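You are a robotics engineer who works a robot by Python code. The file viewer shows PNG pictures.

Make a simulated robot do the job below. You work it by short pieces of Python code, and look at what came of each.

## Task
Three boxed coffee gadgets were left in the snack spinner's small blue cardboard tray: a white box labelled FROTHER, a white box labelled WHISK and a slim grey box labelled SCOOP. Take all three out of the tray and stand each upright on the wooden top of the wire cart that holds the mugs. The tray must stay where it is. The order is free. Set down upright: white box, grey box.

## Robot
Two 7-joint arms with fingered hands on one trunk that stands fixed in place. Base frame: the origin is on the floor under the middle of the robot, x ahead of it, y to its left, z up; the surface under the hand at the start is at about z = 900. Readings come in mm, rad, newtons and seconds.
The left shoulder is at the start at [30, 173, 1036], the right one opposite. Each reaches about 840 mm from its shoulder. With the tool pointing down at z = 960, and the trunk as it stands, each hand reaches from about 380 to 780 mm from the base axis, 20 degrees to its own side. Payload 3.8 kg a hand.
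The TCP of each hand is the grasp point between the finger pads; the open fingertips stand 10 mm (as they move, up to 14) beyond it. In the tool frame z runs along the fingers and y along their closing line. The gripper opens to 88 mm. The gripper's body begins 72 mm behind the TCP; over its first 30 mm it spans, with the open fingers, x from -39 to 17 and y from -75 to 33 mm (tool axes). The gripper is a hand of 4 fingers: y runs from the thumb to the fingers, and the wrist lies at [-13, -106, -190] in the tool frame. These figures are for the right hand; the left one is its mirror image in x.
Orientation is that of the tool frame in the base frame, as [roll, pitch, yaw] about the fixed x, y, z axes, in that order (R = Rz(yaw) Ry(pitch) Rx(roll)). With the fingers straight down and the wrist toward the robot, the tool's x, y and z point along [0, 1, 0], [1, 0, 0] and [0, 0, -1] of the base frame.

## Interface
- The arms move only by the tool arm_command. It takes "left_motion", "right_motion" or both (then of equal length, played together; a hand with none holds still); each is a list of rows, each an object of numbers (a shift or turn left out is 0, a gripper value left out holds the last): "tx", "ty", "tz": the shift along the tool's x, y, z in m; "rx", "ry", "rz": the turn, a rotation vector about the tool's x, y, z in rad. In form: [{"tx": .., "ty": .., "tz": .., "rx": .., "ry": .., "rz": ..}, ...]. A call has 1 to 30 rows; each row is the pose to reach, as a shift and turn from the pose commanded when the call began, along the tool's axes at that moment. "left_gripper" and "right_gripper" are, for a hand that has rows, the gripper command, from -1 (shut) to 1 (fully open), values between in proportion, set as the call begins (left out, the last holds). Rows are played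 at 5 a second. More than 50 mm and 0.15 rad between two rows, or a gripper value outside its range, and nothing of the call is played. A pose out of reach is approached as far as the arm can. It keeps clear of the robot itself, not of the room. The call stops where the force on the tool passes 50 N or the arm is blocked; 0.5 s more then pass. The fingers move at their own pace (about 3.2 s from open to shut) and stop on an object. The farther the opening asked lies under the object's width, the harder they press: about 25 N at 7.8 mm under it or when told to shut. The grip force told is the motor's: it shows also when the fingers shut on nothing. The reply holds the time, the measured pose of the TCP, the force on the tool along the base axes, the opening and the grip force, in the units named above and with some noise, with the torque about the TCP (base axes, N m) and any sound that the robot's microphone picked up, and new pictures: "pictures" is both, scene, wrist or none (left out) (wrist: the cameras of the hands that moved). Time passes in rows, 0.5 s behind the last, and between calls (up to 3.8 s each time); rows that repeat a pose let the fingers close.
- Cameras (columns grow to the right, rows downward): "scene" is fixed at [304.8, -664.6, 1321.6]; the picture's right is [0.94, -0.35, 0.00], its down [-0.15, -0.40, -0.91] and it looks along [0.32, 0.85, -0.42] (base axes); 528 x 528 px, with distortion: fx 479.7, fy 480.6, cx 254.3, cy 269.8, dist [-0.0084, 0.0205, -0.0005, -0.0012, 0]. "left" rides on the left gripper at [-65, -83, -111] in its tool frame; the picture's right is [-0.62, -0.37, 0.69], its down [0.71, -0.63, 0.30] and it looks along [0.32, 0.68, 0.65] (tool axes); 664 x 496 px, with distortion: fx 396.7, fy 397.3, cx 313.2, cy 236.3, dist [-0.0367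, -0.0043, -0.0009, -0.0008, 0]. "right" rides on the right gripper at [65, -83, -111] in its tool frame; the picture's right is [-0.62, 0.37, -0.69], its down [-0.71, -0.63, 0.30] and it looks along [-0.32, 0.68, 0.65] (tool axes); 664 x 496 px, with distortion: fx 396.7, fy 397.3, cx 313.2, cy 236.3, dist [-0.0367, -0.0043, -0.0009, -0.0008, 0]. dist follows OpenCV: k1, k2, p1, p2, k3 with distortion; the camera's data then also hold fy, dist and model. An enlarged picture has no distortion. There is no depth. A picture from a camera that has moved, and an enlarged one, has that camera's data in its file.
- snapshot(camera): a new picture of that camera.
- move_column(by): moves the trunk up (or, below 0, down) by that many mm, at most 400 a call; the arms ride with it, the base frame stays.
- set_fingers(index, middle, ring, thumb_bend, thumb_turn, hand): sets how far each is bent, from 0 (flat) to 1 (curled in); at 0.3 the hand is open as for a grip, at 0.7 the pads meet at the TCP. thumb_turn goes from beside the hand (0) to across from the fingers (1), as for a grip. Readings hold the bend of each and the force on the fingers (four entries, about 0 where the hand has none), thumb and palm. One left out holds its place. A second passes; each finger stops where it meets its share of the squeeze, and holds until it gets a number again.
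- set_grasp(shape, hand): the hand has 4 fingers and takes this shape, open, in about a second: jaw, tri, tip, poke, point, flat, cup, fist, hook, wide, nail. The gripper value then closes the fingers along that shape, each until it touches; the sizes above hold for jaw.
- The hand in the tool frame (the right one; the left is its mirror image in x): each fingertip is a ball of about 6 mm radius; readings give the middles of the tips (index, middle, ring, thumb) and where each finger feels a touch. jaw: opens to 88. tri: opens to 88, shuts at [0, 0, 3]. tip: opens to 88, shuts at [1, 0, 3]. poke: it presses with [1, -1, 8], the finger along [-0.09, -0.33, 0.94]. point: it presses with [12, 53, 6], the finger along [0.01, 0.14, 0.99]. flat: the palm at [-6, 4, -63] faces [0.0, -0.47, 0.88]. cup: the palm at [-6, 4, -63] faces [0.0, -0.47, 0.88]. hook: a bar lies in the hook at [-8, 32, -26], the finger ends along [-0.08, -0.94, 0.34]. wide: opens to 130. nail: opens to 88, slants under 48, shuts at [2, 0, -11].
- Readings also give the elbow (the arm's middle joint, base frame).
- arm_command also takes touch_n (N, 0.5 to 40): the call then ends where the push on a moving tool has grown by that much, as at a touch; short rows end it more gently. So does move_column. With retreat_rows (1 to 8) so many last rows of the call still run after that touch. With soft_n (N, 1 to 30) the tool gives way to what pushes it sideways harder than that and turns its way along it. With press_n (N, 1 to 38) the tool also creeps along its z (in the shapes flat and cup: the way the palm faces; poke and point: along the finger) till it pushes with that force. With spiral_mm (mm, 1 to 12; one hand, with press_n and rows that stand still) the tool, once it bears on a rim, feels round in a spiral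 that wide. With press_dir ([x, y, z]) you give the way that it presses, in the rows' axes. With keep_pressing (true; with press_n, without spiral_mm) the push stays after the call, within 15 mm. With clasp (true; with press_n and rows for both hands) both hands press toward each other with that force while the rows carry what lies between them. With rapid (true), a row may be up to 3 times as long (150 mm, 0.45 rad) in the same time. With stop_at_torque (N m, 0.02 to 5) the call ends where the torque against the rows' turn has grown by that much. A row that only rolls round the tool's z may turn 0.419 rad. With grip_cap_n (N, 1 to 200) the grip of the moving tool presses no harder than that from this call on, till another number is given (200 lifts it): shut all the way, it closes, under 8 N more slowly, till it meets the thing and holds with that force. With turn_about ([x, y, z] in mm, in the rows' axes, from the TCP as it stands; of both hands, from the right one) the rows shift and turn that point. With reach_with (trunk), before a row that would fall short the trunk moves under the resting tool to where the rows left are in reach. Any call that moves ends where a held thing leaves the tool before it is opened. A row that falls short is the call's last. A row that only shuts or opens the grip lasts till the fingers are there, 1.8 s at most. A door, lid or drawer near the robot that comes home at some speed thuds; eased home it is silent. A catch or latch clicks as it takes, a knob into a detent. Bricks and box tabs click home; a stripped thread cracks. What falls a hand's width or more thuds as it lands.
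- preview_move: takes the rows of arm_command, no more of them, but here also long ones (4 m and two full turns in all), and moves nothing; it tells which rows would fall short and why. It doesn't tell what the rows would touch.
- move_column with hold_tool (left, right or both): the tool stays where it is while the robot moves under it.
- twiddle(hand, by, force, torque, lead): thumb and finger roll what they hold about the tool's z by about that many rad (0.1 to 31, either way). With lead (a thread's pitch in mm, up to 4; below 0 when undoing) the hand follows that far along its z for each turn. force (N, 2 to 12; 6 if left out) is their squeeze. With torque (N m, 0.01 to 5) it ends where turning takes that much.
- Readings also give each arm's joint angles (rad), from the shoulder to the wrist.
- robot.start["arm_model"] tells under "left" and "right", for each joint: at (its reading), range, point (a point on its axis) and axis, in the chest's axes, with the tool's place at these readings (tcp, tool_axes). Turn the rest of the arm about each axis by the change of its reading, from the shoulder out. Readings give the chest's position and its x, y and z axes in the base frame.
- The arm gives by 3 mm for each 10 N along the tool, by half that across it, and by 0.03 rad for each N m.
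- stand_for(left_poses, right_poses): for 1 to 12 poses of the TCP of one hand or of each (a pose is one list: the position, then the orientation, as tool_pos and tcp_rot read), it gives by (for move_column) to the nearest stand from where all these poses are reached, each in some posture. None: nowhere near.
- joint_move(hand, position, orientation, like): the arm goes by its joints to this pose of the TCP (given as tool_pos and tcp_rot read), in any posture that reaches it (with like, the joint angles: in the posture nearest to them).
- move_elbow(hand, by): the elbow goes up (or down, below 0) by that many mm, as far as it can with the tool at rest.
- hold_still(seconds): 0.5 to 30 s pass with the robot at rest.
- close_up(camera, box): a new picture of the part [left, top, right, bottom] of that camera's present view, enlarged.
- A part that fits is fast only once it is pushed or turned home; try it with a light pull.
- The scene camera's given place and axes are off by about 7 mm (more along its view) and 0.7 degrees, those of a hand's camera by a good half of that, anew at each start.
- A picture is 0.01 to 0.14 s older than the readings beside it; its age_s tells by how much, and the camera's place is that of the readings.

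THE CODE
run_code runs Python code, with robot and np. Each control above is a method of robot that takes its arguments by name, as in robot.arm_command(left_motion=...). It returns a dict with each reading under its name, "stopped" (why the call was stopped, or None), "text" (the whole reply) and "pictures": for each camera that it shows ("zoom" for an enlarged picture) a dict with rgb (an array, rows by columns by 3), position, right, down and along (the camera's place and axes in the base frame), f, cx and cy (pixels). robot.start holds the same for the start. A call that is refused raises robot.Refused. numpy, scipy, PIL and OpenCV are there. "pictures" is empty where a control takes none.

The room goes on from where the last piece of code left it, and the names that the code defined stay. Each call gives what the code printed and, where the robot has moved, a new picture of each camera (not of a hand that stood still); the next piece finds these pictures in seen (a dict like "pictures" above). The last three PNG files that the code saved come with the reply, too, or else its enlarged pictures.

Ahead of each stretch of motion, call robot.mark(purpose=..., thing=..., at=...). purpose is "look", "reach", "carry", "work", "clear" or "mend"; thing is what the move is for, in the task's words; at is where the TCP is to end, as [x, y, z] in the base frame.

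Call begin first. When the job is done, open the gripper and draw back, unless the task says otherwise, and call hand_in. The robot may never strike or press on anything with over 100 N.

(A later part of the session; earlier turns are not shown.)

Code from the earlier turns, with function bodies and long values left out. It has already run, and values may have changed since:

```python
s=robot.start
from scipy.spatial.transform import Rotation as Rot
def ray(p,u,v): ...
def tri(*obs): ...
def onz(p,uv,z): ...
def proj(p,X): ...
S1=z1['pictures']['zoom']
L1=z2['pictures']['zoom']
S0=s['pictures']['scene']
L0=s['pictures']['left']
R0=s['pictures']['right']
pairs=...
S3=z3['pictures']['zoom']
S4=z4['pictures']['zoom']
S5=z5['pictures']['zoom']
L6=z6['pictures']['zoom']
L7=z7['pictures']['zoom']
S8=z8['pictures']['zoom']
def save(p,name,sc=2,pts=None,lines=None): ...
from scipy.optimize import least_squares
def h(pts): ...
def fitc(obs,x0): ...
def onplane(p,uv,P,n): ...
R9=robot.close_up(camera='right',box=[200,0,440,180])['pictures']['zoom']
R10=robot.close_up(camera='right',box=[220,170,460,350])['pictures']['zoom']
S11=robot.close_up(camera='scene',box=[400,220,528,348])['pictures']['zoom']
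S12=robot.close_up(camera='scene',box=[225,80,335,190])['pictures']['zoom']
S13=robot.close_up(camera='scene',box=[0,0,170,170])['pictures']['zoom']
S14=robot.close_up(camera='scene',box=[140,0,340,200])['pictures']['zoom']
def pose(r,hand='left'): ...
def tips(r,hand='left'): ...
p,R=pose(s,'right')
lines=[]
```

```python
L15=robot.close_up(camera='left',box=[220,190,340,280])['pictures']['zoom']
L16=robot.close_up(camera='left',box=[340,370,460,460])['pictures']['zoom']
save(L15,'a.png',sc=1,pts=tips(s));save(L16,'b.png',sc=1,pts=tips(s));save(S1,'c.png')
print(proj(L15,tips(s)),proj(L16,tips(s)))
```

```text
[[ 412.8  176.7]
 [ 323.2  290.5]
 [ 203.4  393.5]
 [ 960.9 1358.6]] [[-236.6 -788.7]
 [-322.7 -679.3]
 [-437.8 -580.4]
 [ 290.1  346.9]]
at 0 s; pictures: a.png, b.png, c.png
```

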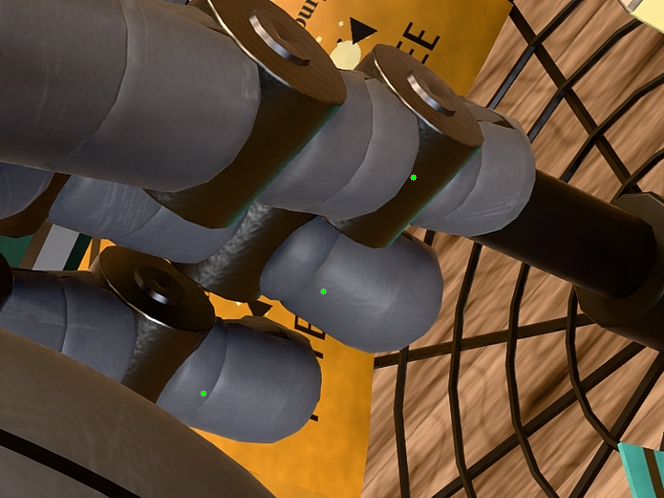

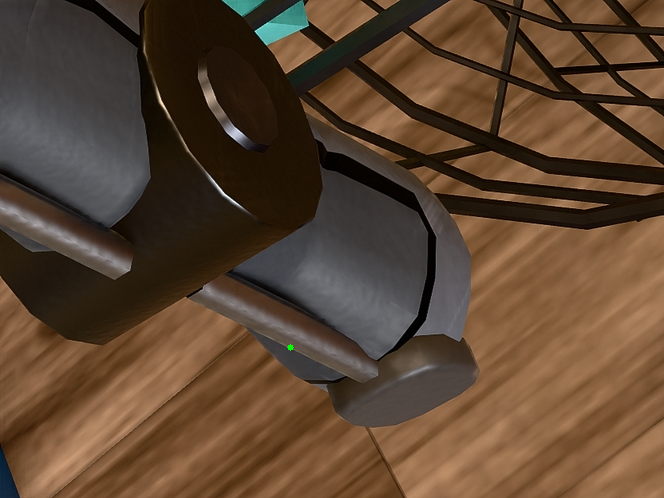

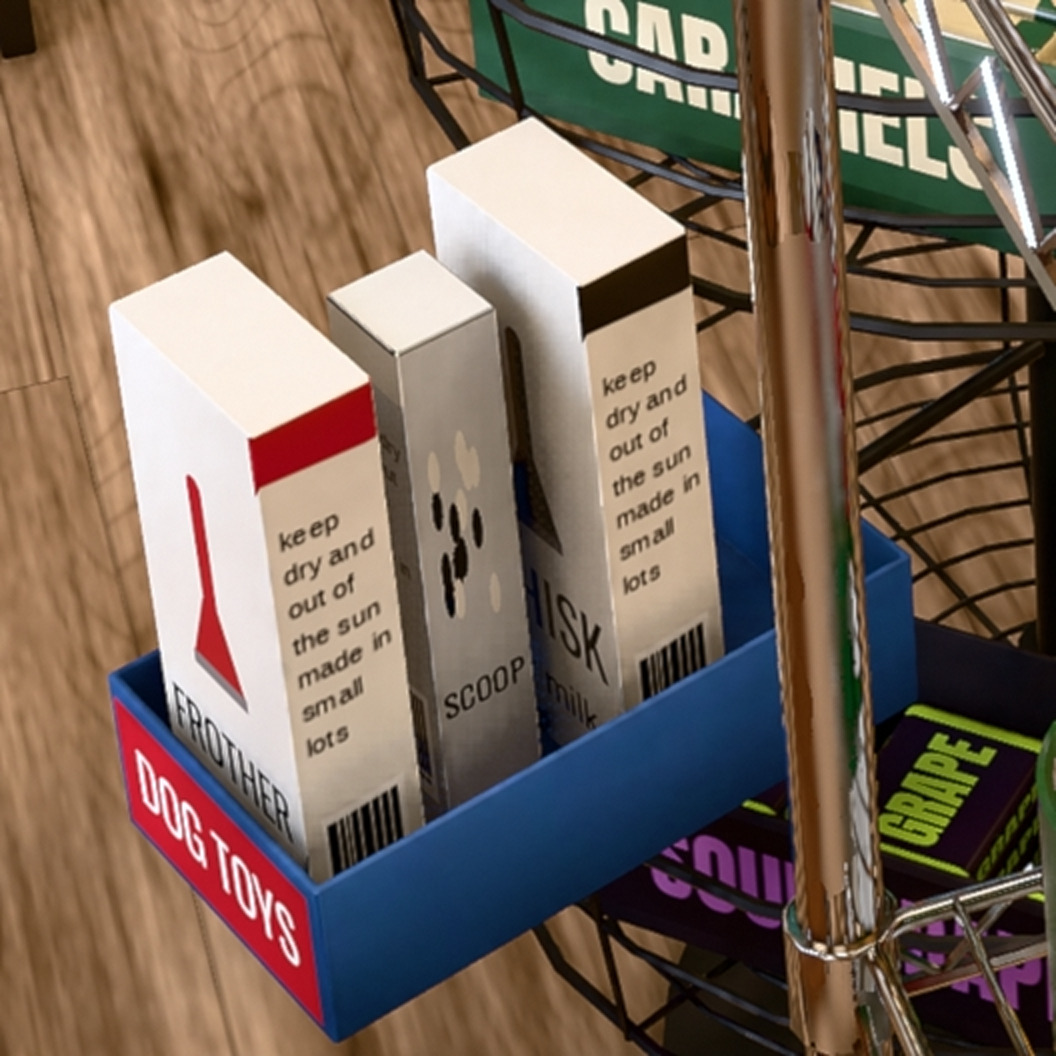

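```python
def tag(p,cam,r=None):
    p['cam']=cam
    p['Rt']=np.eye(3) if cam=='scene' else pose(r,cam)[1]
    return p
for p in (S0,S1,S3,S4,S5,S8,S11,S12,S13,S14): tag(p,'scene')
for p in (L0,L1,L6,L7,L15,L16): tag(p,'left',s)
for p in (R0,R9,R10): tag(p,'right',s)
PAR={'scene':np.zeros(6),'left':np.zeros(6),'right':np.zeros(6),
 'F':np.array([402,357,.375]),'S':np.array([453,376,.375]),'W':np.array([500,390,.375]),'T':np.array([476,385,.375]),
 'dW':np.array([37,78,585.]),'dS':np.array([33,37,571.]),'dT':np.array([220,120,440.]),'Tb':np.array([385.]),
 'C':np.array([820,-40,0.]),'dC':np.array([590,330,915.])}
def corr(p,P=None):
    P=P or PAR
    c=P[p['cam']];q=dict(p);Rt=p['Rt']
    dR=Rot.from_rotvec(Rt@c[3:]/1000).as_matrix()
    q['position']=np.array(p['position'])+Rt@c[:3]
    for k in ('right','down','along'): q[k]=dR@np.array(p[k])
    return q
def corner(n,P=None):
    P=P or PAR
    b=n[0];c=P[b];d=P['d'+{'F':'W'}.get(b,b)]
    su=1 if n[1]=='+' else -1;sv=1 if n[2]=='+' else -1
    u=np.array([np.cos(c[2]),np.sin(c[2])]);v=np.array([-u[1],u[0]])
    xy=c[:2]+su*u*d[0]/2+sv*v*d[1]/2
    return np.array([*xy,d[2] if len(n)==3 else P['Tb'][0]])
OBS=[];LOBS=[]
def H(u,v): return ((u+.5)/2-.5,(v+.5)/2-.5)
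for k,uv in {'F-+':(109,305),'F++':(224,251),'F+-':(372,381),'F--':(249,438),'S-+':(328,294),'S++':(422,249),'S+-':(495,307),'S--':(398,354),'W-+':(427,168),'W++':(533,116),'W+-':(686,234),'W--':(578,287),'T-+':(108,674),'T--':(321,896),'T+-':(912,555),'T--b':(335,1042),'T-+b':(128,820),'T+-b':(917,698)}.items(): OBS.append((S1,H(*uv),k,1.0))
for k,(a,b) in pairs.items(): OBS.append((L1,b,k,1.2))
OBS.append((L1,(224,238),'T++',2))
tr=tips(s,'right');tl=tips(s)
for uv,X in zip([(795,838),(850,865),(893,862),(227,912)],tr): OBS.append((S12,H(*uv),X,4))
OBS+= [(S13,H(517,674),tl[3],2),(S13,H(818,657),tl[0],2)]
for uv,X in zip([(475,178),(380,290),(260,381)],tl): OBS.append((L15,uv,X,10))
OBS.append((L16,(365,285),tl[3],25))
for uv,X in zip([(632,277),(728,395),(847,488)],tr): OBS.append((R10,H(*uv),X,5))
OBS.append((R0,(238,430),tr[3],5))
OBS+=[(S11,H(527,166),'C++',2),(R9,H(386,163),'C++',2),(S8,H(624,318),'C-+',2),(S5,(399,341),'C--',2)]
LOBS+=[(R0,(0,196),'C-+','C++',1),(R9,H(0,398),'C-+','C++',1.5),(R9,H(810,730),'C++','C+-',1.5),(R10,H(640,710),'C--','C+-',2),(R10,H(520,995),'C--','C+-',2),(R0,(240,495),'C--','C+-',1.5),(R0,(0,430),'C--','C-+',2),(R0,(100,495),'C--','C-+',2),(S11,H(1055,880),'C--','C+-',3),(L1,(660,466),'T-+','T++',2),(L1,(660,203),'T--','T+-',2)]
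EXTRA=[]
def solve(verbose=True):
    global PAR
    keys=list(PAR);sz=[len(PAR[k]) for k in keys]
    def un(x): return dict(zip(keys,np.split(x,np.cumsum(sz)[:-1])))
    def res(x):
        P=un(x);out=[];cache={}
        def cp(p):
            if id(p) not in cache: cache[id(p)]=corr(p,P)
            return cache[id(p)]
        for p,uv,X,sg in OBS:
            if isinstance(X,str): X=corner(X,P)
            out+=list((proj(cp(p),X)[0]-uv)/sg)
        for p,uv,a,b,sg in LOBS:
            o,d=ray(cp(p),*uv);n=np.cross(corner(a,P)-o,corner(b,P)-o);n/=np.linalg.norm(n)
            out.append(n@d*p['f']/sg)
        out+=list(P['scene']/[5,6,5,8,8,8])+list(P['left']/[3,3,3,5,5,5])+list(P['right']/[3,3,3,5,5,5])
        for f in EXTRA: out+=list(f(P))
        return np.array(out)
    q=least_squares(res,np.concatenate([PAR[k] for k in keys]),loss='soft_l1',x_scale='jac')
    PAR=un(q.x);sd=un(np.sqrt(np.diag(np.linalg.pinv(q.jac.T@q.jac))))
    if verbose:
        for k in keys: print(k,np.round(PAR[k],3).tolist(),'+-',np.round(sd[k],2).tolist())
        print(q.fun)
solve()
```

```text
scene [2.554, 2.738, -0.391, -8.497, 14.276, -10.477] +- [3.54, 2.73, 2.34, 2.36, 2.49, 3.15]
left [1.615, -3.631, -6.9, -3.559, 0.679, 5.636] +- [1.27, 1.56, 1.36, 2.94, 4.92, 4.73]
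right [-0.164, -1.974, 2.63, -3.592, 0.969, -1.248] +- [1.08, 1.22, 1.19, 3.28, 4.28, 3.67]
F [404.049, 358.09, 0.354] +- [1.71, 3.21, 0.01]
S [456.977, 378.036, 0.36] +- [1.81, 3.32, 0.01]
W [505.322, 391.78, 0.365] +- [1.88, 3.31, 0.01]
T [479.772, 385.711, 0.356] +- [2.26, 4.05, 0.01]
dW [38.844, 80.822, 568.827] +- [0.38, 0.55, 3.6]
dS [33.681, 38.688, 554.572] +- [0.44, 0.58, 3.72]
dT [217.847, 124.171, 421.411] +- [1.39, 1.08, 4.98]
Tb [363.157] +- [5.34]
C [825.509, -49.121, 0.004] +- [2.7, 1.61, 0.0]
dC [596.059, 330.525, 898.794] +- [4.66, 2.32, 2.1]
[-0.   0.5  1.2  0.5 -0.3 -1.3  1.2 -0.3 -0.5  0.4  0.6 -0.1 -0.3 -0.3 -0.3  0.2 -0.   0.1 -0.1  1.3  0.1 -1.   0.4 -0.5 -0.5  0.6 -1.4 -0.6 -1.2  0.9  1.4
  0.7  0.6 -0.7 -0.2 -0.2  0.7  0.4 -0.7 -0.8  0.6 -0.4 -0.2  1.2 -0.5 -0.5  0.4  0.9 -0.1 -1.  -0.1  0.1 -0.3  1.   0.1  0.5  0.9 -0.4 -0.4 -0.2 -1.4 -0.5
  0.9  0.1 -0.1  0.2 -0.2  0.1 -0.1 -0.7 -0.  -1.   0.   0.1 -0.5 -0.1  0.2 -0.3  0.6  0.7 -0.6 -0.1  0.1  0.1 -0.6 -0.3  0.   0.4 -0.3  0.6 -0.2 -0.5  0.3
 -0.3  0.   0.4 -0.7 -0.6 -0.1 -0.1 -0.2 -0.2  0.9 -4.8 -0.3 -0.4 -1.6 -0.  -2.3  0.5  0.5 -0.1 -1.1  1.8 -1.3  0.5 -1.2 -2.3 -0.7  0.1  1.1 -0.1 -0.7  0.9
 -0.7  0.2 -0.2]
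at 0 s; pictures: none, as the robot has not moved
```

```python
rings={
'car_top':[(S8,h([(118,470),(150,385),(230,298),(340,235),(490,175),(690,135),(930,128),(130,560),(190,640),(280,705),(450,770),(660,806),(900,806)])),(L6,h([(805,195),(870,320),(895,470),(872,640),(790,760),(700,845),(600,900),(470,935)]))],
'car_bot':[(S8,h([(200,785),(240,845),(470,880),(660,918),(900,920),(205,635),(270,540),(390,450)]))],
'haz_top':[(S4,[(73,295),(100,323),(160,340),(260,346),(386,335),(450,310),(100,272),(200,252),(330,247)]),(L0,h([(745,105),(810,125),(860,175),(892,260),(897,350),(870,510),(815,615),(735,725),(660,120),(590,155)]))],
'haz_bot':[(S4,[(100,412),(135,443),(210,457),(300,455),(383,443),(440,418)]),(L6,h([(600,100),(615,260),(570,490),(490,630),(380,755)]))],
'top_top':[(S14,h([(1000,315),(800,302),(800,337),(50,345),(270,350)])),(S13,h([(807,392),(930,408),(1040,408),(900,376)])),(L0,h([(345,0),(260,245),(170,415)]))],
'top_bot':[(S14,h([(960,510),(90,557),(290,570),(450,568),(870,537)])),(S13,h([(870,622),(975,650)])),(L0,h([(595,20),(590,100),(560,220),(510,360)]))]}
rr={k:[ray(corr(p),*uv) for p,pts in v for uv in pts] for k,v in rings.items()}
t=np.linspace(0,2*np.pi,3000)
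def ring(cx,cy,z,r,t=t): return np.c_[cx+r*np.cos(t),cy+r*np.sin(t),z+0*t]
def rs(x):
    out=[]
    for i,k in enumerate(rings):
        C=ring(x[0],x[1],x[4+i],x[2+i%2])
        for o,d in rr[k]:
            D=C-o;out.append(np.linalg.norm(D-np.outer(D@d,d),axis=1).min())
    return out
q=least_squares(rs,[700,540,238,220,620,530,990,900,1270,1180],diff_step=1e-3,loss='soft_l1');SP=q.x;print(SP,q.fun)
tt=np.linspace(0,2*np.pi,120)
lines=[(ring(SP[0],SP[1],SP[4+i],SP[2+i%2],tt),(0,255,255) if i%2==0 else (255,0,255)) for i in range(6)]
save(corr(S0),'a.png',lines=lines);save(corr(L6),'b.png',lines=lines)
for k in ('W++','W+-','W-+','S++','F++'): print(k,corner(k),np.linalg.norm(corner(k)[:2]-SP[:2]))
```

```text
[ 714.7  548.2  237.3  221.2  610.7  522.7 1000.8  866.1 1270.2 1188.5] [ 0.6  0.9  0.3  1.5  0.2  0.8  1.2  0.2  0.2  0.1  0.7  0.8  0.6  0.1  0.6  0.6  4.7  0.7  0.1  0.8  0.9  2.3  2.3 27.6 29.4 29.3  2.3  3.   1.8  1.   0.6
  1.5  1.1  2.   1.9  1.8  2.5  0.5  0.5  0.4  0.5  1.7  2.7  0.3  2.   0.9  0.2  1.9  0.1  3.4  0.4  4.1  1.6  2.2  1.   0.   1.2  0.3  0.3  2.8  1.1  1.2
  0.3  0.2  1.3  0.9  0.3  0.2  1.6  1.5  0.7  4.5  1.4  0.5  1.   1.6  3.5  0.1  0.6  0.1  0.5  0.3]
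W++ [509.1 436.5 568.8] 234.00889446011897
W+- [537.9 361.  568.8] 257.51052688047156
W-+ [472.8 422.6 568.8] 272.5579593469614
S++ [465.9 402.1 554.6] 288.4871314166171
F++ [408.2 402.7 568.8] 339.19987506508994
at 0 s; pictures: a.png, b.png
```

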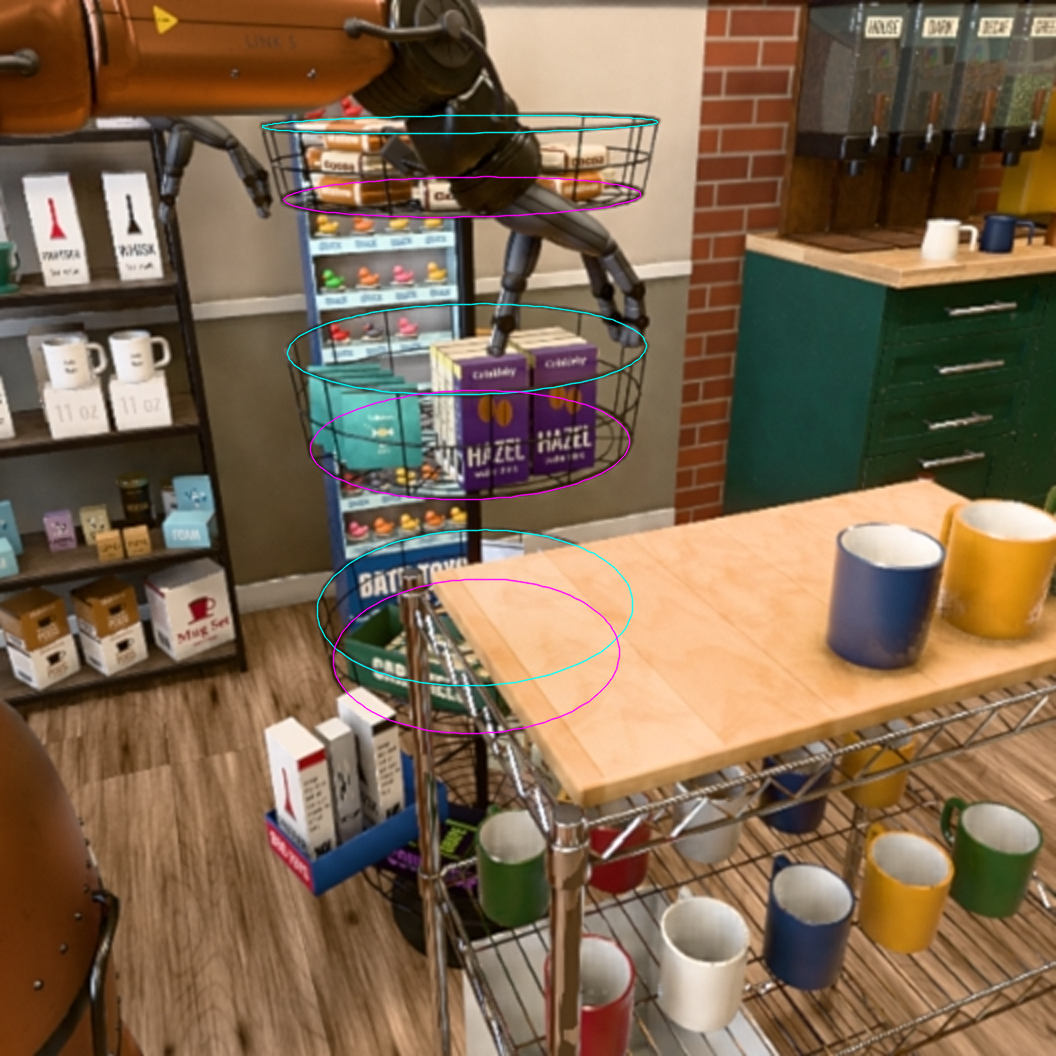

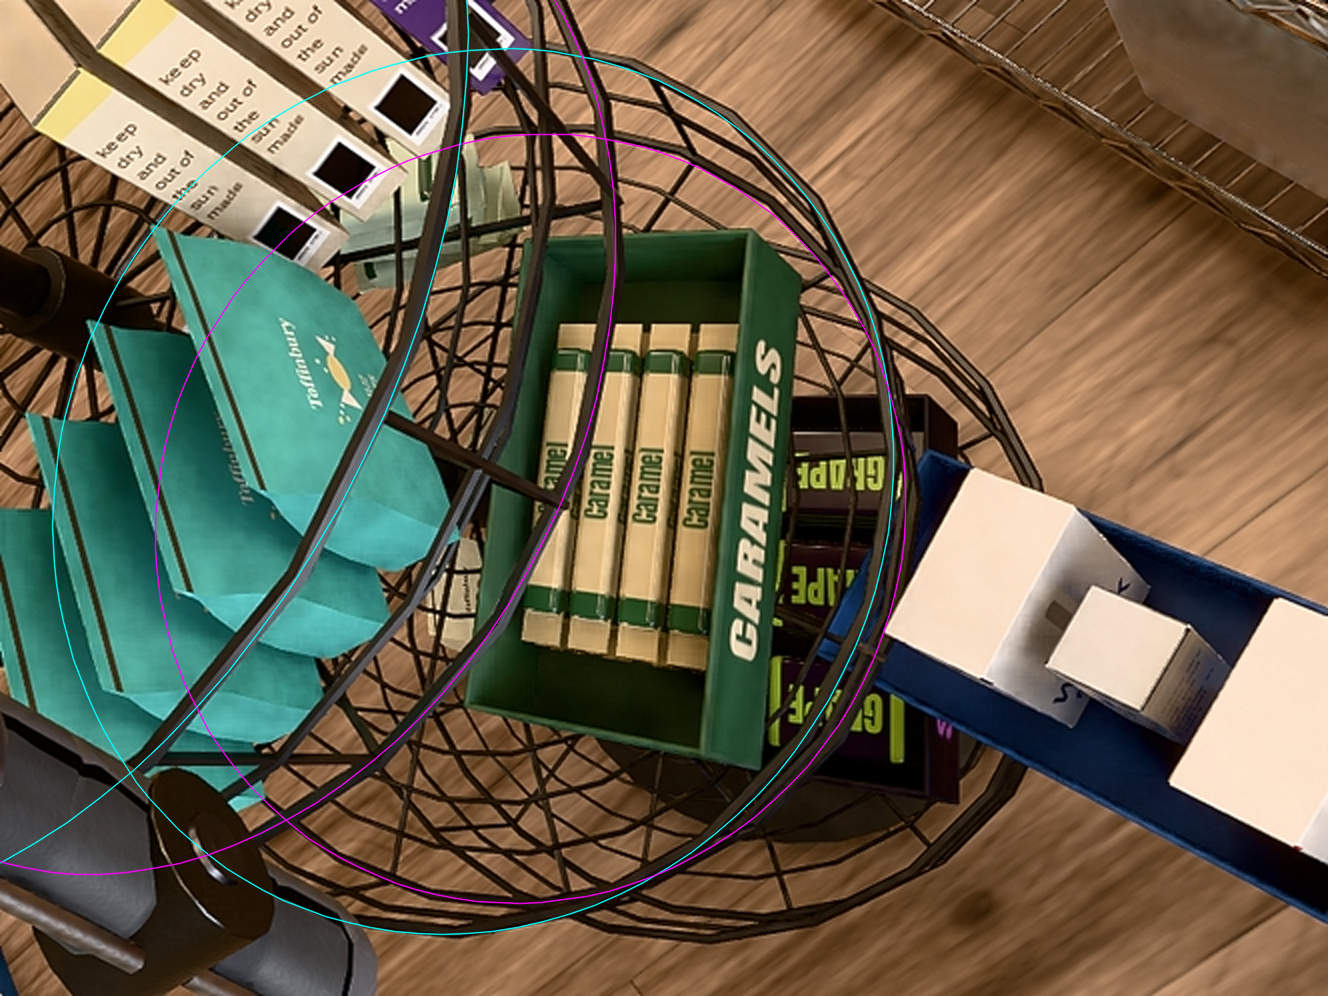

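```python
AM=s['arm_model']
def fk(q,hand='left',chest=None):
    m=AM[hand];ch=np.array(chest if chest is not None else s['chest position'])
    R=np.eye(3);t=np.zeros(3);pts=[];ax=[]
    for i in range(7):
        p=np.array(m['point'][i]);a=np.array(m['axis'][i]);a=a/np.linalg.norm(a)
        pts.append(R@p+t+ch);ax.append(R@a)
        Ri=Rot.from_rotvec(a*(q[i]-m['at'][i])).as_matrix()
        t=R@(p-Ri@p)+t;R=R@Ri
    return R@np.array(m['tcp'])+t+ch,R@np.array(m['tool_axes']).T,np.array(pts),np.array(ax)
def ik(q,P,Rm,hand='left',n=30):
    q=np.array(q,float);rg=np.array(AM[hand]['range'])
    for _ in range(n):
        p,R,pts,ax=fk(q,hand)
        e=np.r_[(P-p)/1000,0.3*Rot.from_matrix(Rm@R.T).as_rotvec()]
        if np.linalg.norm(e)<1e-4: break
        J=np.r_[np.cross(ax,(p-pts)/1000).T,0.3*ax.T]
        q=np.clip(q+J.T@np.linalg.solve(J@J.T+1e-4*np.eye(6),e),rg[:,0],rg[:,1])
    return q,np.linalg.norm(e)*1000
def ori(yaw,a,flip=False):
    u=np.array([np.cos(yaw),np.sin(yaw),0]);v=np.array([-u[1],u[0],0]);a=np.radians(a)
    z=np.cos(a)*u-np.sin(a)*np.array([0,0,1.]);y=-v if flip else v
    return np.c_[np.cross(y,z),y,z]
from scipy.spatial.transform import Slerp
def lin(P0,R0_,P1,R1,n):
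    sl=Slerp([0,1],Rot.from_matrix([R0_,R1]))
    return [(np.array(P0)+(np.array(P1)-P0)*k/n,sl(k/n).as_matrix()) for k in range(1,n+1)]
def rows(P0,R0_,path):
    out=[]
    for P,R in path:
        d=R0_.T@(P-P0)/1000;r=Rot.from_matrix(R0_.T@R).as_rotvec()
        out.append(dict(tx=float(d[0]),ty=float(d[1]),tz=float(d[2]),rx=float(r[0]),ry=float(r[1]),rz=float(r[2])))
    return out
def clear(pts):
    seg=np.vstack([np.linspace(pts[3],pts[5],10),np.linspace(pts[5],pts[5]+(pts[6]-pts[5])*1.6,5)])
    sp=(np.linalg.norm(seg[:,:2]-SP[:2],axis=1)-240).min()
    d=np.maximum(np.maximum(np.array([495,-245,0])-seg,seg-np.array([1150,148,900])),0)
    return round(sp),round(np.linalg.norm(d,axis=1).min())
P0,Rs=pose(s)
for flip in (False,True):
  for a in (40,60,80):
    Rg=ori(.356,a,flip);Rp=ori(-.5 if not flip else .356,a,flip)
    G=np.array([404,358,550.])
    way=[(G-Rg[:,2]*100,Rg),(G,Rg),(G+[0,0,100],Rg),(np.array([400,290,1130.]),Rp),(np.array([640,-60,1130.]),Rp),(np.array([640,-60,1085.]),Rp),(np.array([400,290,1130.]),Rp),(G+[0,0,130],Rg),(np.array([505,392,550.]),Rg)]
    q=np.array(s['left_joint angles']);Pc,Rc=P0,Rs
    print('flip',flip,a)
    for P,R in way:
        me=0
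        for Pk,Rk in lin(Pc,Rc,P,R,20):
            q,e=ik(q,Pk,Rk);me=max(me,e)
        Pc,Rc=P,R;pts=fk(q)[2]
        print('  ',P,np.round(q,2).tolist(),round(me),pts[3],pts[5],clear(pts))
    try: print(robot.preview_move(left_motion=rows(P0,Rs,way))['text'])
    except Exception as ex: print(ex)
```

```text
3)
left hand would fall short: row 1, 2, 4, 5, 6, 7, 8, 9 (row 1: joint 4 at its end (1 is at the shoulder); short by 321.0 mm and 1.117 rad; another posture of the arm reaches the last pose; with reach_with the robot looks for a place from which the rows are in reach)
left fingertips at the last pose, as now bent (base frame): [[492.0, 440.0, 553.0], [483.0, 438.0, 541.0], [473.0, 434.0, 532.0], [522.0, 346.0, 549.0]]
flip False 60
   [357.1 340.6 636.6] [2.25, -1.47, 2.27, 2.26, 0.44, -0.38, 2.2] 208 [ 254.2  -44.5 1127.4] [313.3 113.9 879.9] (275, 133)
   [404. 358. 550.] [2.25, -1.47, 2.31, 2.07, 0.53, -0.36, 2.14] 337 [ 253.5  -45.6 1126.6] [356.4  73.6 871.6] (281, 74)
   [404. 358. 650.] [2.25, -1.47, 2.17, 2.15, 0.31, -0.26, 2.24] 331 [ 255.7  -42.  1129.5] [353.7 118.9 896.5] (243, 94)
   [ 400.  290. 1130.] [0.64, -0.39, 0.52, 2.19, -0.72, 0.54, 1.53] 187 [ -34.2  212.2 1352.2] [ 256.3  247.8 1288. ] (227, 378)
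   [ 640.  -60. 1130.] [-0.32, 1.06, 0.9, 0.83, -1.76, 1.6, 2.07] 0 [ 298.9  108.1 1206.5] [ 496.3 -102.1 1288. ] (365, 310)
   [ 640.  -60. 1085.] [-0.24, 1.07, 0.89, 1.0, -1.77, 1.56, 2.2] 0 [ 308.4  126.6 1196.9] [ 496.4 -102.2 1243. ] (345, 265)
   [ 400.  290. 1130.] [0.71, -0.4, 0.56, 2.19, -0.67, 0.52, 1.48] 0 [ -32.7  203.2 1353.5] [ 256.3  247.8 1288. ] (227, 378)
   [404. 358. 680.] [2.25, -1.47, 2.1, 2.18, 0.11, -0.22, 2.41] 181 [ 256.5  -40.5 1131. ] [353.7 136.  909.1] (230, 107)
   [505. 392. 550.] [2.25, -1.47, 2.18, 1.84, 0.42, -0.17, 2.14] 399 [ 255.5  -42.3 1129.2] [427.4  61.5 906.8] (256, 0)
left hand would fall short: row 5, 6, 7 (row 5: the arm would meet the other arm; short by 177.0 mm and 0.0 rad; another posture of the arm reaches the last pose; with reach_with the robot looks for a place from which the rows are in reach)
left fingertips at the last pose, as now bent (base frame): [[492.0, 440.0, 551.0], [481.0, 437.0, 543.0], [468.0, 433.0, 539.0], [522.0, 346.0, 549.0]]
flip False 80
   [387.7 351.9 648.5] [1.07, 1.4, 0.86, 1.93, -2.21, 1.73, 3.0] 6 [207.3 435.6 973.7] [382.1 236.9 833.2] (179, 144)
   [404. 358. 550.] [1.02, 1.6, 0.73, 1.61, -2.34, 1.56, 2.96] 0 [218.8 404.  912.6] [398.3 242.9 734.7] (162, 135)
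   [404. 358. 650.] [1.05, 1.4, 0.87, 1.87, -2.2, 1.71, 2.96] 0 [213.  432.  975.1] [398.4 242.9 834.7] (162, 135)
   [ 400.  290. 1130.] [1.34, 0.63, 2.06, 1.99, -1.46, 1.8, 1.84] 0 [ 101.4  419.  1234. ] [ 309.4  218.8 1314.7] (214, 376)
   [ 640.  -60. 1130.] [-0.77, 1.41, 0.94, 0.03, -2.05, 1.72, 1.27] 53 [ 240.2  -47.9 1150.1] [ 463.7 -204.5 1273.8] (483, 300)
   [ 640.  -60. 1085.] [-0.33, 1.25, 1.16, 0.66, -2.03, 1.9, 1.77] 388 [ 312.9   79.7 1165.9] [ 517.4 -116.7 1263. ] (377, 279)
   [ 400.  290. 1130.] [1.2, 0.79, 2.09, 1.99, -1.57, 1.99, 1.85] 3 [ 136.8  433.2 1196. ] [ 309.4  218.8 1314.7] (214, 376)
   [404. 358. 680.] [1.13, 1.44, 1.02, 1.93, -2.24, 1.85, 2.88] 0 [195.8 440.4 963.5] [398.4 242.9 864.7] (162, 135)
   [505. 392. 550.] [0.86, 1.73, 0.92, 1.08, -2.35, 1.46, 2.61] 0 [256.1 353.4 892.1] [499.4 276.9 734.7] (62, 129)
left hand would fall short: row 5, 6, 7 (row 5: the arm would meet the other arm; short by 211.0 mm and 0.0 rad; another posture of the arm reaches the last pose; with reach_with the robot looks for a place from which the rows are in reach)
left fingertips at the last pose, as now bent (base frame): [[492.0, 440.0, 549.0], [479.0, 437.0, 546.0], [466.0, 432.0, 546.0], [522.0, 346.0, 549.0]]
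flip True 40
   [332.2 331.3 614.3] [-0.09, 2.06, -1.28, 2.09, 2.86, 2.01, -3.0] 173 [311.7 125.9 883. ] [195.  379.9 774.9] (242, 183)
   [404. 358. 550.] [0.05, 2.06, -1.39, 1.68, 2.86, 1.86, -3.0] 170 [309.7 163.  873.1] [273.7 422.6 727.6] (157, 186)
   [404. 358. 650.] [-0.08, 2.06, -1.47, 1.98, 2.86, 2.01, -3.0] 138 [314.8 130.9 887.4] [249.9 410.6 801.7] (181, 180)
   [ 400.  290. 1130.] [-0.82, 1.17, -2.38, 2.19, 1.72, 2.01, -2.99] 156 [ 243.4   42.4 1244.1] [ 234.4  341.4 1261.6] (223, 382)
   [ 640.  -60. 1130.] [-1.06, 1.62, -2.14, 1.34, 2.11, 1.24, -1.87] 0 [ 213.8  -78.4 1131.2] [ 474.4   -8.5 1261.6] (366, 304)
   [ 640.  -60. 1085.] [-1.08, 1.7, -2.09, 1.45, 2.19, 1.22, -1.94] 0 [ 208.6  -90.4 1105.1] [ 474.4   -8.5 1216.6] (366, 259)
   [ 400.  290. 1130.] [-0.82, 1.17, -2.38, 2.19, 1.72, 2.01, -2.99] 0 [ 243.4   42.4 1244.1] [ 234.4  341.4 1261.6] (223, 382)
   [404. 358. 680.] [-0.1, 2.06, -1.51, 2.05, 2.86, 2.01, -3.0] 156 [315.7 125.3 890.7] [243.2 408.6 824.9] (185, 179)
   [505. 392. 550.] [0.18, 2.06, -1.56, 1.28, 2.86, 1.57, -3.0] 101 [303.  201.4 864.5] [353.9 453.4 710.4] (71, 199)
left hand would fall short: row 2, 5, 9 (row 2: joint 2, 3 at its end (1 is at the shoulder); short by 12.0 mm and 0.0 rad; another posture of the arm reaches the last pose; with reach_with the robot looks for a place from which the rows are in reach)
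left fingertips at the last pose, as now bent (base frame): [[520.0, 346.0, 545.0], [529.0, 349.0, 555.0], [535.0, 351.0, 568.0], [487.0, 440.0, 549.0]]
flip True 60
   [357.1 340.6 636.6] [-0.08, 2.06, -1.55, 2.01, 2.76, 2.01, -3.0] 143 [316.1 132.4 889.5] [252.  418.5 827.9] (182, 179)
   [404. 358. 550.] [0.06, 2.06, -1.54, 1.61, 2.8, 1.81, -3.0] 80 [311.3 169.  875.7] [309.  443.7 755.9] (122, 185)
   [404. 358. 650.] [-0.05, 2.06, -1.64, 1.88, 2.71, 2.01, -3.0] 78 [317.2 138.9 890.1] [292.9 431.7 831. ] (148, 178)
   [ 400.  290. 1130.] [-0.79, 1.08, -2.31, 1.93, 1.5, 2.01, -2.71] 66 [ 241.1   66.4 1259.4] [ 284.4  360.  1300.6] (194, 391)
   [ 640.  -60. 1130.] [-0.88, 1.43, -2.05, 0.96, 1.95, 1.43, -1.54] 0 [ 255.3  -18.7 1171.9] [ 524.4   10.1 1300.6] (331, 323)
   [ 640.  -60. 1085.] [-0.92, 1.52, -2.02, 1.11, 1.99, 1.4, -1.64] 0 [ 248.8  -39.9 1149. ] [ 524.4   10.  1255.6] (331, 278)
   [ 400.  290. 1130.] [-0.79, 1.08, -2.31, 1.93, 1.5, 2.01, -2.71] 0 [ 241.1   66.4 1259.4] [ 284.4  360.  1300.6] (194, 391)
   [404. 358. 680.] [-0.08, 2.06, -1.68, 1.94, 2.67, 2.01, -3.0] 67 [318.2 133.2 893.4] [288.5 428.5 852.2] (154, 177)
   [505. 392. 550.] [0.23, 2.06, -1.67, 1.14, 2.7, 1.53, -2.94] 16 [301.2 214.3 864.4] [389.4 462.  720.6] (52, 205)
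left hand would fall short: row 5, 6, 7 (row 5: the arm would meet the other arm; short by 126.0 mm and 0.0 rad; another posture of the arm reaches the last pose; with reach_with the robot looks for a place from which the rows are in reach)
left fingertips at the last pose, as now bent (base frame): [[518.0, 346.0, 546.0], [530.0, 349.0, 552.0], [540.0, 353.0, 561.0], [487.0, 440.0, 549.0]]
flip True 80
   [387.7 351.9 648.5] [0.83, 0.95, 0.01, 1.75, 0.87, 0.54, -2.94] 0 [ 221.5  421.2 1115.3] [331.5 444.  837.5] (141, 269)
   [404. 358. 550.] [0.85, 1.26, -0.01, 1.42, 0.86, 0.57, -2.94] 0 [ 240.4  417.5 1016.9] [347.8 450.1 739.1] (124, 268)
   [404. 358. 650.] [0.79, 0.96, -0.02, 1.68, 0.85, 0.58, -2.88] 0 [ 230.6  414.8 1112.6] [347.8 450.1 839. ] (124, 268)
   [ 400.  290. 1130.] [0.23, -0.02, -0.08, 1.66, 0.33, 1.24, -1.71] 0 [  58.8  291.3 1336.9] [ 343.8  382.1 1319. ] (161, 392)
   [ 640.  -60. 1130.] [-0.37, 0.97, 0.07, 0.53, 0.01, 1.23, -0.94] 14 [ 295.   124.4 1217.7] [ 566.    36.3 1310.2] (293, 322)
   [ 640.  -60. 1085.] [-0.34, 1.05, 0.09, 0.49, -0.01, 1.2, -0.96] 12 [ 308.5  119.3 1194.5] [ 583.9   32.1 1274.1] (291, 286)
   [ 400.  290. 1130.] [0.32, -0.02, 0.01, 1.66, 0.33, 1.24, -1.72] 0 [  58.9  291.  1337. ] [ 343.8  382.1 1319. ] (161, 392)
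   [404. 358. 680.] [0.79, 0.88, 0.01, 1.74, 0.79, 0.58, -2.81] 0 [ 220.4  413.8 1137.9] [347.8 450.1 869.1] (124, 268)
   [505. 392. 550.] [0.71, 1.5, -0.12, 0.77, 0.7, 0.88, -2.51] 0 [272.7 369.4 952.6] [448.8 484.1 739.1] (18, 278)
left hand would fall short: row 5, 6 (row 5: the arm would meet the other arm; short by 35.0 mm and 0.0 rad; another posture of the arm reaches the last pose; with reach_with the robot looks for a place from which the rows are in reach)
left fingertips at the last pose, as now bent (base frame): [[517.0, 345.0, 547.0], [530.0, 349.0, 548.0], [543.0, 354.0, 554.0], [487.0, 440.0, 549.0]]
at 0 s; pictures: scene
```

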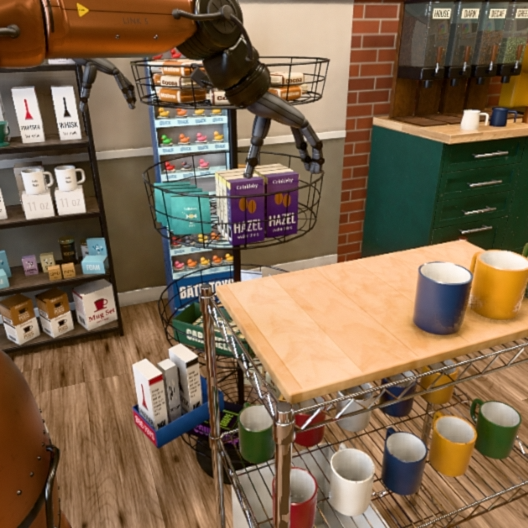

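```python
def rotm(a,t):
    K=np.array([[0,-a[2],a[1]],[a[2],0,-a[0]],[-a[1],a[0],0]]);return np.eye(3)+np.sin(t)*K+(1-np.cos(t))*K@K
MM={h_:dict(p=np.array(AM[h_]['point']),a=np.array([np.array(a)/np.linalg.norm(a) for a in AM[h_]['axis']]),at=np.array(AM[h_]['at']),rg=np.array(AM[h_]['range']),tcp=np.array(AM[h_]['tcp']),T=np.array(AM[h_]['tool_axes']).T) for h_ in AM}
CH=np.array(s['chest position'])
def fk(q,hand='left',chest=None):
    m=MM[hand];ch=CH if chest is None else np.array(chest)
    R=np.eye(3);t=np.zeros(3);pts=np.zeros((7,3));ax=np.zeros((7,3))
    for i in range(7):
        p=m['p'][i];a=m['a'][i];pts[i]=R@p+t+ch;ax[i]=R@a
        Ri=rotm(a,q[i]-m['at'][i]);t=R@(p-Ri@p)+t;R=R@Ri
    return R@m['tcp']+t+ch,R@m['T'],pts,ax
rng=np.random.default_rng(0);rg=MM['left']['rg']
def margin(q): return np.minimum(q-rg[:,0],rg[:,1]-q).min()
def sols(P,R,n=60):
    out=[]
    for _ in range(n):
        q0=rng.uniform(rg[:,0],rg[:,1]);q0[1]=abs(q0[1]);q0[0]=rng.uniform(-.5,1.5);q0[2]=rng.uniform(-1.5,1.5)
        q,e=ik(q0,P,R,n=40)
        if e<.5: out.append(q)
    return out
for flip in (False,True):
  for a in (50,65,80,90):
    for nm,G in (('F',[404,358,550.]),('W',[505,392,550.])):
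        so=sorted(sols(np.array(G),ori(.356,a,flip)),key=lambda q:-margin(q))
        for sg in (1,-1):
            c=[q for q in so if q[5]*sg>0]
            if c: q=c[0];pts=fk(q)[2];print(flip,a,nm,np.round(q,2).tolist(),round(margin(q),2),pts[3],clear(pts))
```

```text
False 50 F [0.37, 1.51, -0.13, 1.74, -2.31, 1.22, -2.14] 0.54 [329.8 280.5 979. ] (205, 189)
False 50 F [0.48, 1.51, -0.03, 1.74, 0.77, -1.3, 0.92] 0.55 [317.4 306.7 971.8] (205, 189)
False 50 W [0.39, 1.54, -0.09, 1.35, -2.18, 1.02, -2.48] 0.52 [327.6 281.8 970.7] (104, 125)
False 50 W [0.38, 1.54, -0.11, 1.35, 0.98, -1.01, 0.67] 0.52 [329.1 278.2 971.5] (104, 125)
False 65 F [0.49, 1.41, 0.03, 1.72, -2.16, 1.12, -2.57] 0.43 [316.7 318.2 999.5] (185, 161)
False 65 F [0.81, 1.48, 0.38, 1.72, 0.77, -1.4, 0.33] 0.58 [262.2 382.6 955.2] (185, 161)
False 65 W [-0.17, 1.83, -1.02, 1.28, -0.37, 0.24, 2.78] 0.22 [337.1 114.8 949.8] (85, 101)
False 65 W [0.36, 1.49, -0.1, 1.28, 1.31, -0.87, 0.22] 0.57 [332.2 278.7 989. ] (85, 119)
False 80 F [-0.32, 1.8, -0.99, 1.61, 0.37, 0.19, 1.96] 0.25 [332.4  73.5 972.9] (162, 125)
False 80 F [0.4, 1.37, -0.04, 1.61, 1.36, -0.93, 0.16] 0.69 [ 327.2  300.  1020.1] (162, 135)
False 80 W [0.23, 1.53, -0.33, 1.08, -1.15, 0.75, 2.75] 0.26 [342.3 243.5 987.7] (62, 125)
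False 80 W [0.36, 1.51, -0.09, 1.08, 1.73, -0.89, -0.34] 0.55 [332.3 275.8 983.5] (62, 129)
False 90 F [-0.1, 1.58, -0.72, 1.49, -0.54, 0.43, 2.49] 0.48 [ 352.7  153.8 1011.6] (146, 117)
False 90 F [0.17, 1.43, -0.35, 1.49, 1.92, -0.69, -0.26] 0.63 [ 347.3  237.4 1027.6] (146, 125)
False 90 W [0.39, 1.57, -0.03, 0.86, -1.22, 1.03, 2.44] 0.49 [328.  273.9 960.6] (46, 137)
False 90 W [0.4, 1.57, 0.01, 0.86, 1.88, -1.05, -0.69] 0.49 [326.3 277.8 959.2] (46, 138)
True 50 F [0.94, 1.29, -0.05, 1.64, 1.76, 0.77, 2.06] 0.77 [217.2 433.6 999.4] (173, 275)
True 50 F [1.36, 1.38, 0.48, 1.64, -1.8, -0.32, -1.06] 0.68 [113.2 474.7 957.4] (173, 275)
True 50 W [0.9, 1.39, 0.09, 1.22, 1.39, 0.62, 2.55] 0.45 [233.2 415.5 971.2] (68, 267)
True 50 W [0.82, 1.39, -0.05, 1.22, -1.62, -0.7, -0.6] 0.67 [249.7 402.2 976.4] (68, 267)
True 65 F [1.49, 1.49, 0.81, 1.57, -0.87, 0.3, -1.97] 0.57 [ 83.2 472.2 927.7] (150, 270)
True 65 F [0.9, 1.25, -0.02, 1.57, -1.72, -0.57, -0.55] 0.81 [ 226.5  428.7 1017.1] (150, 270)
True 65 W [1.12, 1.5, 0.64, 1.08, -0.13, 0.48, -2.45] 0.55 [190.5 434.4 935.4] (44, 271)
True 65 W [0.77, 1.39, -0.06, 1.08, -2.08, -0.66, 0.04] 0.67 [261.2 391.6 979.8] (44, 271)
True 80 F [1.23, 1.37, 0.58, 1.42, -0.35, 0.46, -2.11] 0.69 [156.6 462.4 969.5] (124, 268)
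True 80 F [0.73, 1.27, -0.18, 1.42, -2.06, -0.67, 0.08] 0.79 [ 262.9  396.6 1021.4] (124, 268)
True 80 W [0.82, 1.5, 0.17, 0.77, 0.33, 0.82, -2.37] 0.56 [255.6 386.  946. ] (18, 278)
True 80 W [0.63, 1.52, -0.35, 0.77, -2.18, -0.95, 0.56] 0.54 [284.7 354.  953.4] (18, 278)
True 90 F [1.01, 1.33, 0.31, 1.26, 0.04, 0.64, -2.21] 0.73 [211.1 435.8 986.7] (105, 267)
True 90 F [0.59, 1.35, -0.4, 1.26, -2.1, -0.87, 0.38] 0.71 [ 290.4  362.5 1008.3] (105, 267)
at 0 s; pictures: none, as the robot has not moved
```

```python
from scipy.interpolate import BSpline
RD=np.array([[0,1,0],[1,0,0],[0,0,-1.]])
CMD={'left':[pose(s)[0],RD.copy()],'right':[pose(s,'right')[0],RD.copy()]}
def curve(way,vmax=44,wmax=.13,acc=14,n=None,v_end=0):
    # way: control poses (P,R); quadratic B-spline through first and last, eased
    m=len(way);k=min(2,m-1)
    kn=np.r_[[0]*k,np.linspace(0,1,m-k+1),[1]*k]
    ts=np.linspace(0,1,600)
    Pp=BSpline(kn,np.array([w[0] for w in way],float),k)(ts)
    ix=np.clip(BSpline(kn,np.arange(m,dtype=float),k)(ts),0,m-1)
    sl=Slerp(np.arange(m),Rot.from_matrix([w[1] for w in way]));Rr=sl(ix)
    ds=np.maximum(np.linalg.norm(np.diff(Pp,axis=0),axis=1),(Rr[1:]*Rr[:-1].inv()).magnitude()*vmax/wmax)
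    S=np.r_[0,np.cumsum(ds+1e-9)]
    def prof(n):
        i=np.arange(n);return np.minimum(vmax,np.minimum(acc*(i+.6),v_end+acc*(n-1-i+.6)))
    if n is None:
        n=1
        while prof(n).sum()<S[-1]: n+=1
    v=prof(n);sk=np.cumsum(v)/v.sum()*S[-1]
    return [(np.array([np.interp(a,S,Pp[:,j]) for j in range(3)]),sl(np.interp(a,S,ix)).as_matrix()) for a in sk]
def brief(r,hand='left'):
    print('t',r['time_s'],'stopped',r['stopped'])
    for k in ('tool_pos','tcp_rot','ft_force','ft_torque','finger_gap','gripper_force','finger forces','fingertips','joint angles','elbow'): print('  ',k,r.get(hand+'_'+k))
    print('   chest',r.get('chest position'))
def go(path,grip=None,right=None,**kw):
    global LAST
    a=dict(left_motion=rows(*CMD['left'],path))
    if right is not None: a['right_motion']=rows(*CMD['right'],right)
    if grip is not None: a['left_gripper']=float(grip)
    r=robot.arm_command(**a,**kw);LAST=r
    CMD['left']=list(pose(r)) if r['stopped'] else [np.array(path[-1][0],float),path[-1][1]]
    if right is not None: CMD['right']=list(pose(r,'right')) if r['stopped'] else list(right[-1])
    return r
def prev(path,right=None):
    a=dict(left_motion=rows(*CMD['left'],path))
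    if right is not None: a['right_motion']=rows(*CMD['right'],right)
    print(robot.preview_move(**a)['text'])
def uv_(yaw): return np.array([np.cos(yaw),np.sin(yaw),0]),np.array([-np.sin(yaw),np.cos(yaw),0])
Z=np.array([0,0,1.])
u,v=uv_(PAR['F'][2]);RF=ori(PAR['F'][2],80,True)
GF=np.r_[PAR['F'][:2],PAR['dW'][2]-18]-5*u
pre=GF-RF[:,2]*75
pathL=curve([CMD['left'],(np.array([355,370,950.]),ori(.95,86,True)),(pre,RF)])
pathR=curve([CMD['right'],(np.array([535,-385,1210.]),RD)],n=len(pathL))
print(len(pathL));prev(pathL,pathR)
RP=ori(np.radians(60),80,True)
test=[pathL[len(pathL)//2],(pre,RF),(GF,RF),(GF+100*Z,RF),(np.array([390,260,1125.]),RP),(np.array([595,-125,1125.]),RP),(np.array([595,-125,1080.]),RP)]
prev(test,[pathR[-1]]*len(test))
```

```text
17
every row is in reach
left fingertips at the last pose, as now bent (base frame): [[399.0, 304.0, 622.0], [413.0, 308.0, 623.0], [425.0, 312.0, 629.0], [369.0, 398.0, 624.0]]
right fingertips at the last pose, as now bent (base frame): [[583.0, -380.0, 1208.0], [584.0, -394.0, 1207.0], [584.0, -408.0, 1210.0], [484.0, -385.0, 1209.0]]
every row is in reach
left fingertips at the last pose, as now bent (base frame): [[635.0, -154.0, 1077.0], [643.0, -143.0, 1079.0], [649.0, -131.0, 1084.0], [551.0, -101.0, 1079.0]]
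right fingertips at the last pose, as now bent (base frame): [[583.0, -380.0, 1208.0], [584.0, -394.0, 1207.0], [584.0, -408.0, 1210.0], [484.0, -385.0, 1209.0]]
at 0 s; pictures: scene
```

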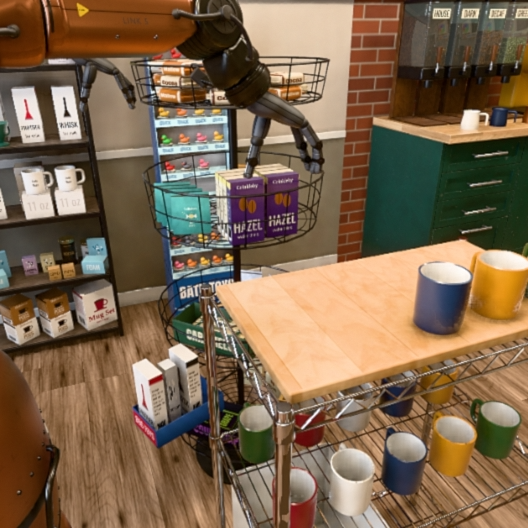

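```python
robot.mark(purpose='reach',thing='white box labelled FROTHER',at=GF.round().tolist())
r=go(pathL,right=pathR);brief(r)
if not r['stopped']:
    r=robot.set_grasp(shape='wide',hand='left');LAST=r;print(r['text'])
print(pre,Rot.from_matrix(RF).as_euler('xyz').round(3).tolist())
```

```text
t 3.9 stopped None
   tool_pos [387.1, 350.9, 624.7]
   tcp_rot [-3.141, -0.172, 0.356]
   ft_force [0.4, 0.3, -0.5]
   ft_torque [0.02, 0.0, 0.02]
   finger_gap 87.6
   gripper_force 0.0
   finger forces [0.0, 0.0, 0.0, 0.1, 0.0, 0.1]
   fingertips [[-4.8, 49.1, 1.7], [9.2, 50.5, 3.3], [22.7, 49.8, -0.3], [0.6, -49.2, 0.9]]
   joint angles [0.972, 1.023, 0.188, 1.709, 0.618, 0.44, -2.779]
   elbow [200.6, 443.3, 1084.7]
   chest [0.2, -1.9, 1036.3]
time_s: 4.8
left_tool_pos: [386.8, 350.9, 624.8]
left_tcp_rot: [-3.141, -0.172, 0.356]
left_ft_force: [0.1, -1.1, 0.6]
left_ft_torque: [-0.02, 0.01, -0.03]
left_finger_gap: 127.4
left_gripper_force: 0.0
left_shape: wide
left_bend: [0.14, 0.17, 0.14, 0.0, 1.0]
left_finger forces: [0.0, 0.0, 0.1, 0.0, 0.0, 0.0]
left_fingertips: [[-5.8, 70.4, -10.9], [9.6, 68.1, -8.2], [22.6, 68.8, -13.3], [1.2, -70.1, -11.7]]
left_joint angles: [0.972, 1.021, 0.188, 1.71, 0.62, 0.438, -2.779]
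left_elbow: [200.6, 443.3, 1084.7]
right_tool_pos: [534.4, -383.4, 1210.1]
right_tcp_rot: [-3.141, -0.001, 1.569]
right_ft_force: [0.0, -0.2, 0.3]
right_ft_torque: [0.02, -0.01, 0.0]
right_finger_gap: 87.7
right_gripper_force: 0.1
right_shape: jaw
right_bend: [0.3, 0.3, 0.3, 0.3, 0.97]
right_finger forces: [0.1, 0.0, 0.0, 0.0, 0.1, 0.0]
right_fingertips: [[4.8, 48.8, 2.1], [-9.1, 49.9, 3.4], [-22.9, 49.8, -0.4], [-0.4, -50.1, 1.4]]
right_joint angles: [-0.037, 0.332, -0.398, 0.951, 0.042, 1.164, -0.415]
right_elbow: [164.4, -284.0, 1306.5]
trunk travel left (down, up): [-43.0, 547.0]
chest position: [0.2, -1.9, 1036.3]
chest axes: [[1.0, 0.0, -0.0003], [0.0, 1.0, 0.0], [0.0003, 0.0, 1.0]]
[387.1 351.8 624.7] [3.142, -0.175, 0.354]
at 5 s; pictures: scene, right, left
```

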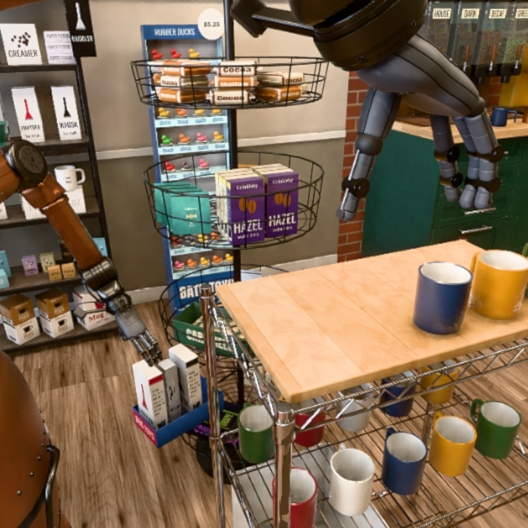

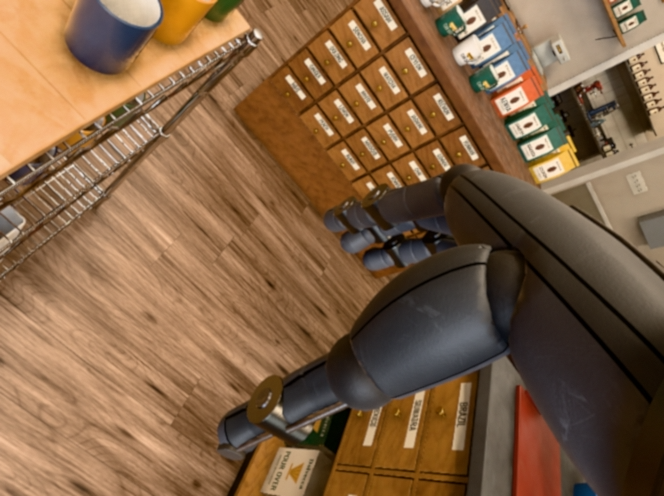

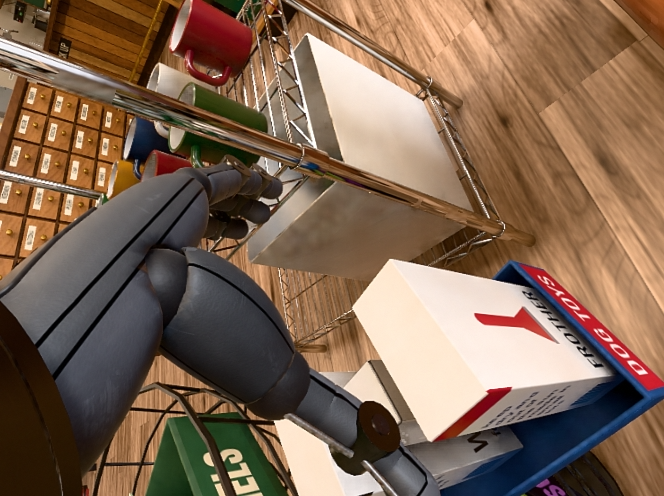

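```python
def zoom(cam,box): return tag(robot.close_up(camera=cam,box=box)['pictures']['zoom'],cam,LAST)
def boxlines(b,zb=366):
    c=[corner(b+k) for k in ('--','-+','++','+-','--')]
    L=[(np.array(c),(0,255,0))]
    for x in c[:4]: L.append((np.array([x,[x[0],x[1],zb]]),(0,255,0)))
    return L
LA=zoom('left',[330,235,664,485]);SA=zoom('scene',[95,285,215,405]);rA=LAST
allb=lambda: boxlines('F')+boxlines('S')+boxlines('W')+boxlines('T',363)
save(LA,'a.png');save(corr(LA),'b.png',lines=allb());save(corr(SA),'c.png',pts=tips(LAST))
```

```text
at 5 s; pictures: a.png, b.png, c.png
```

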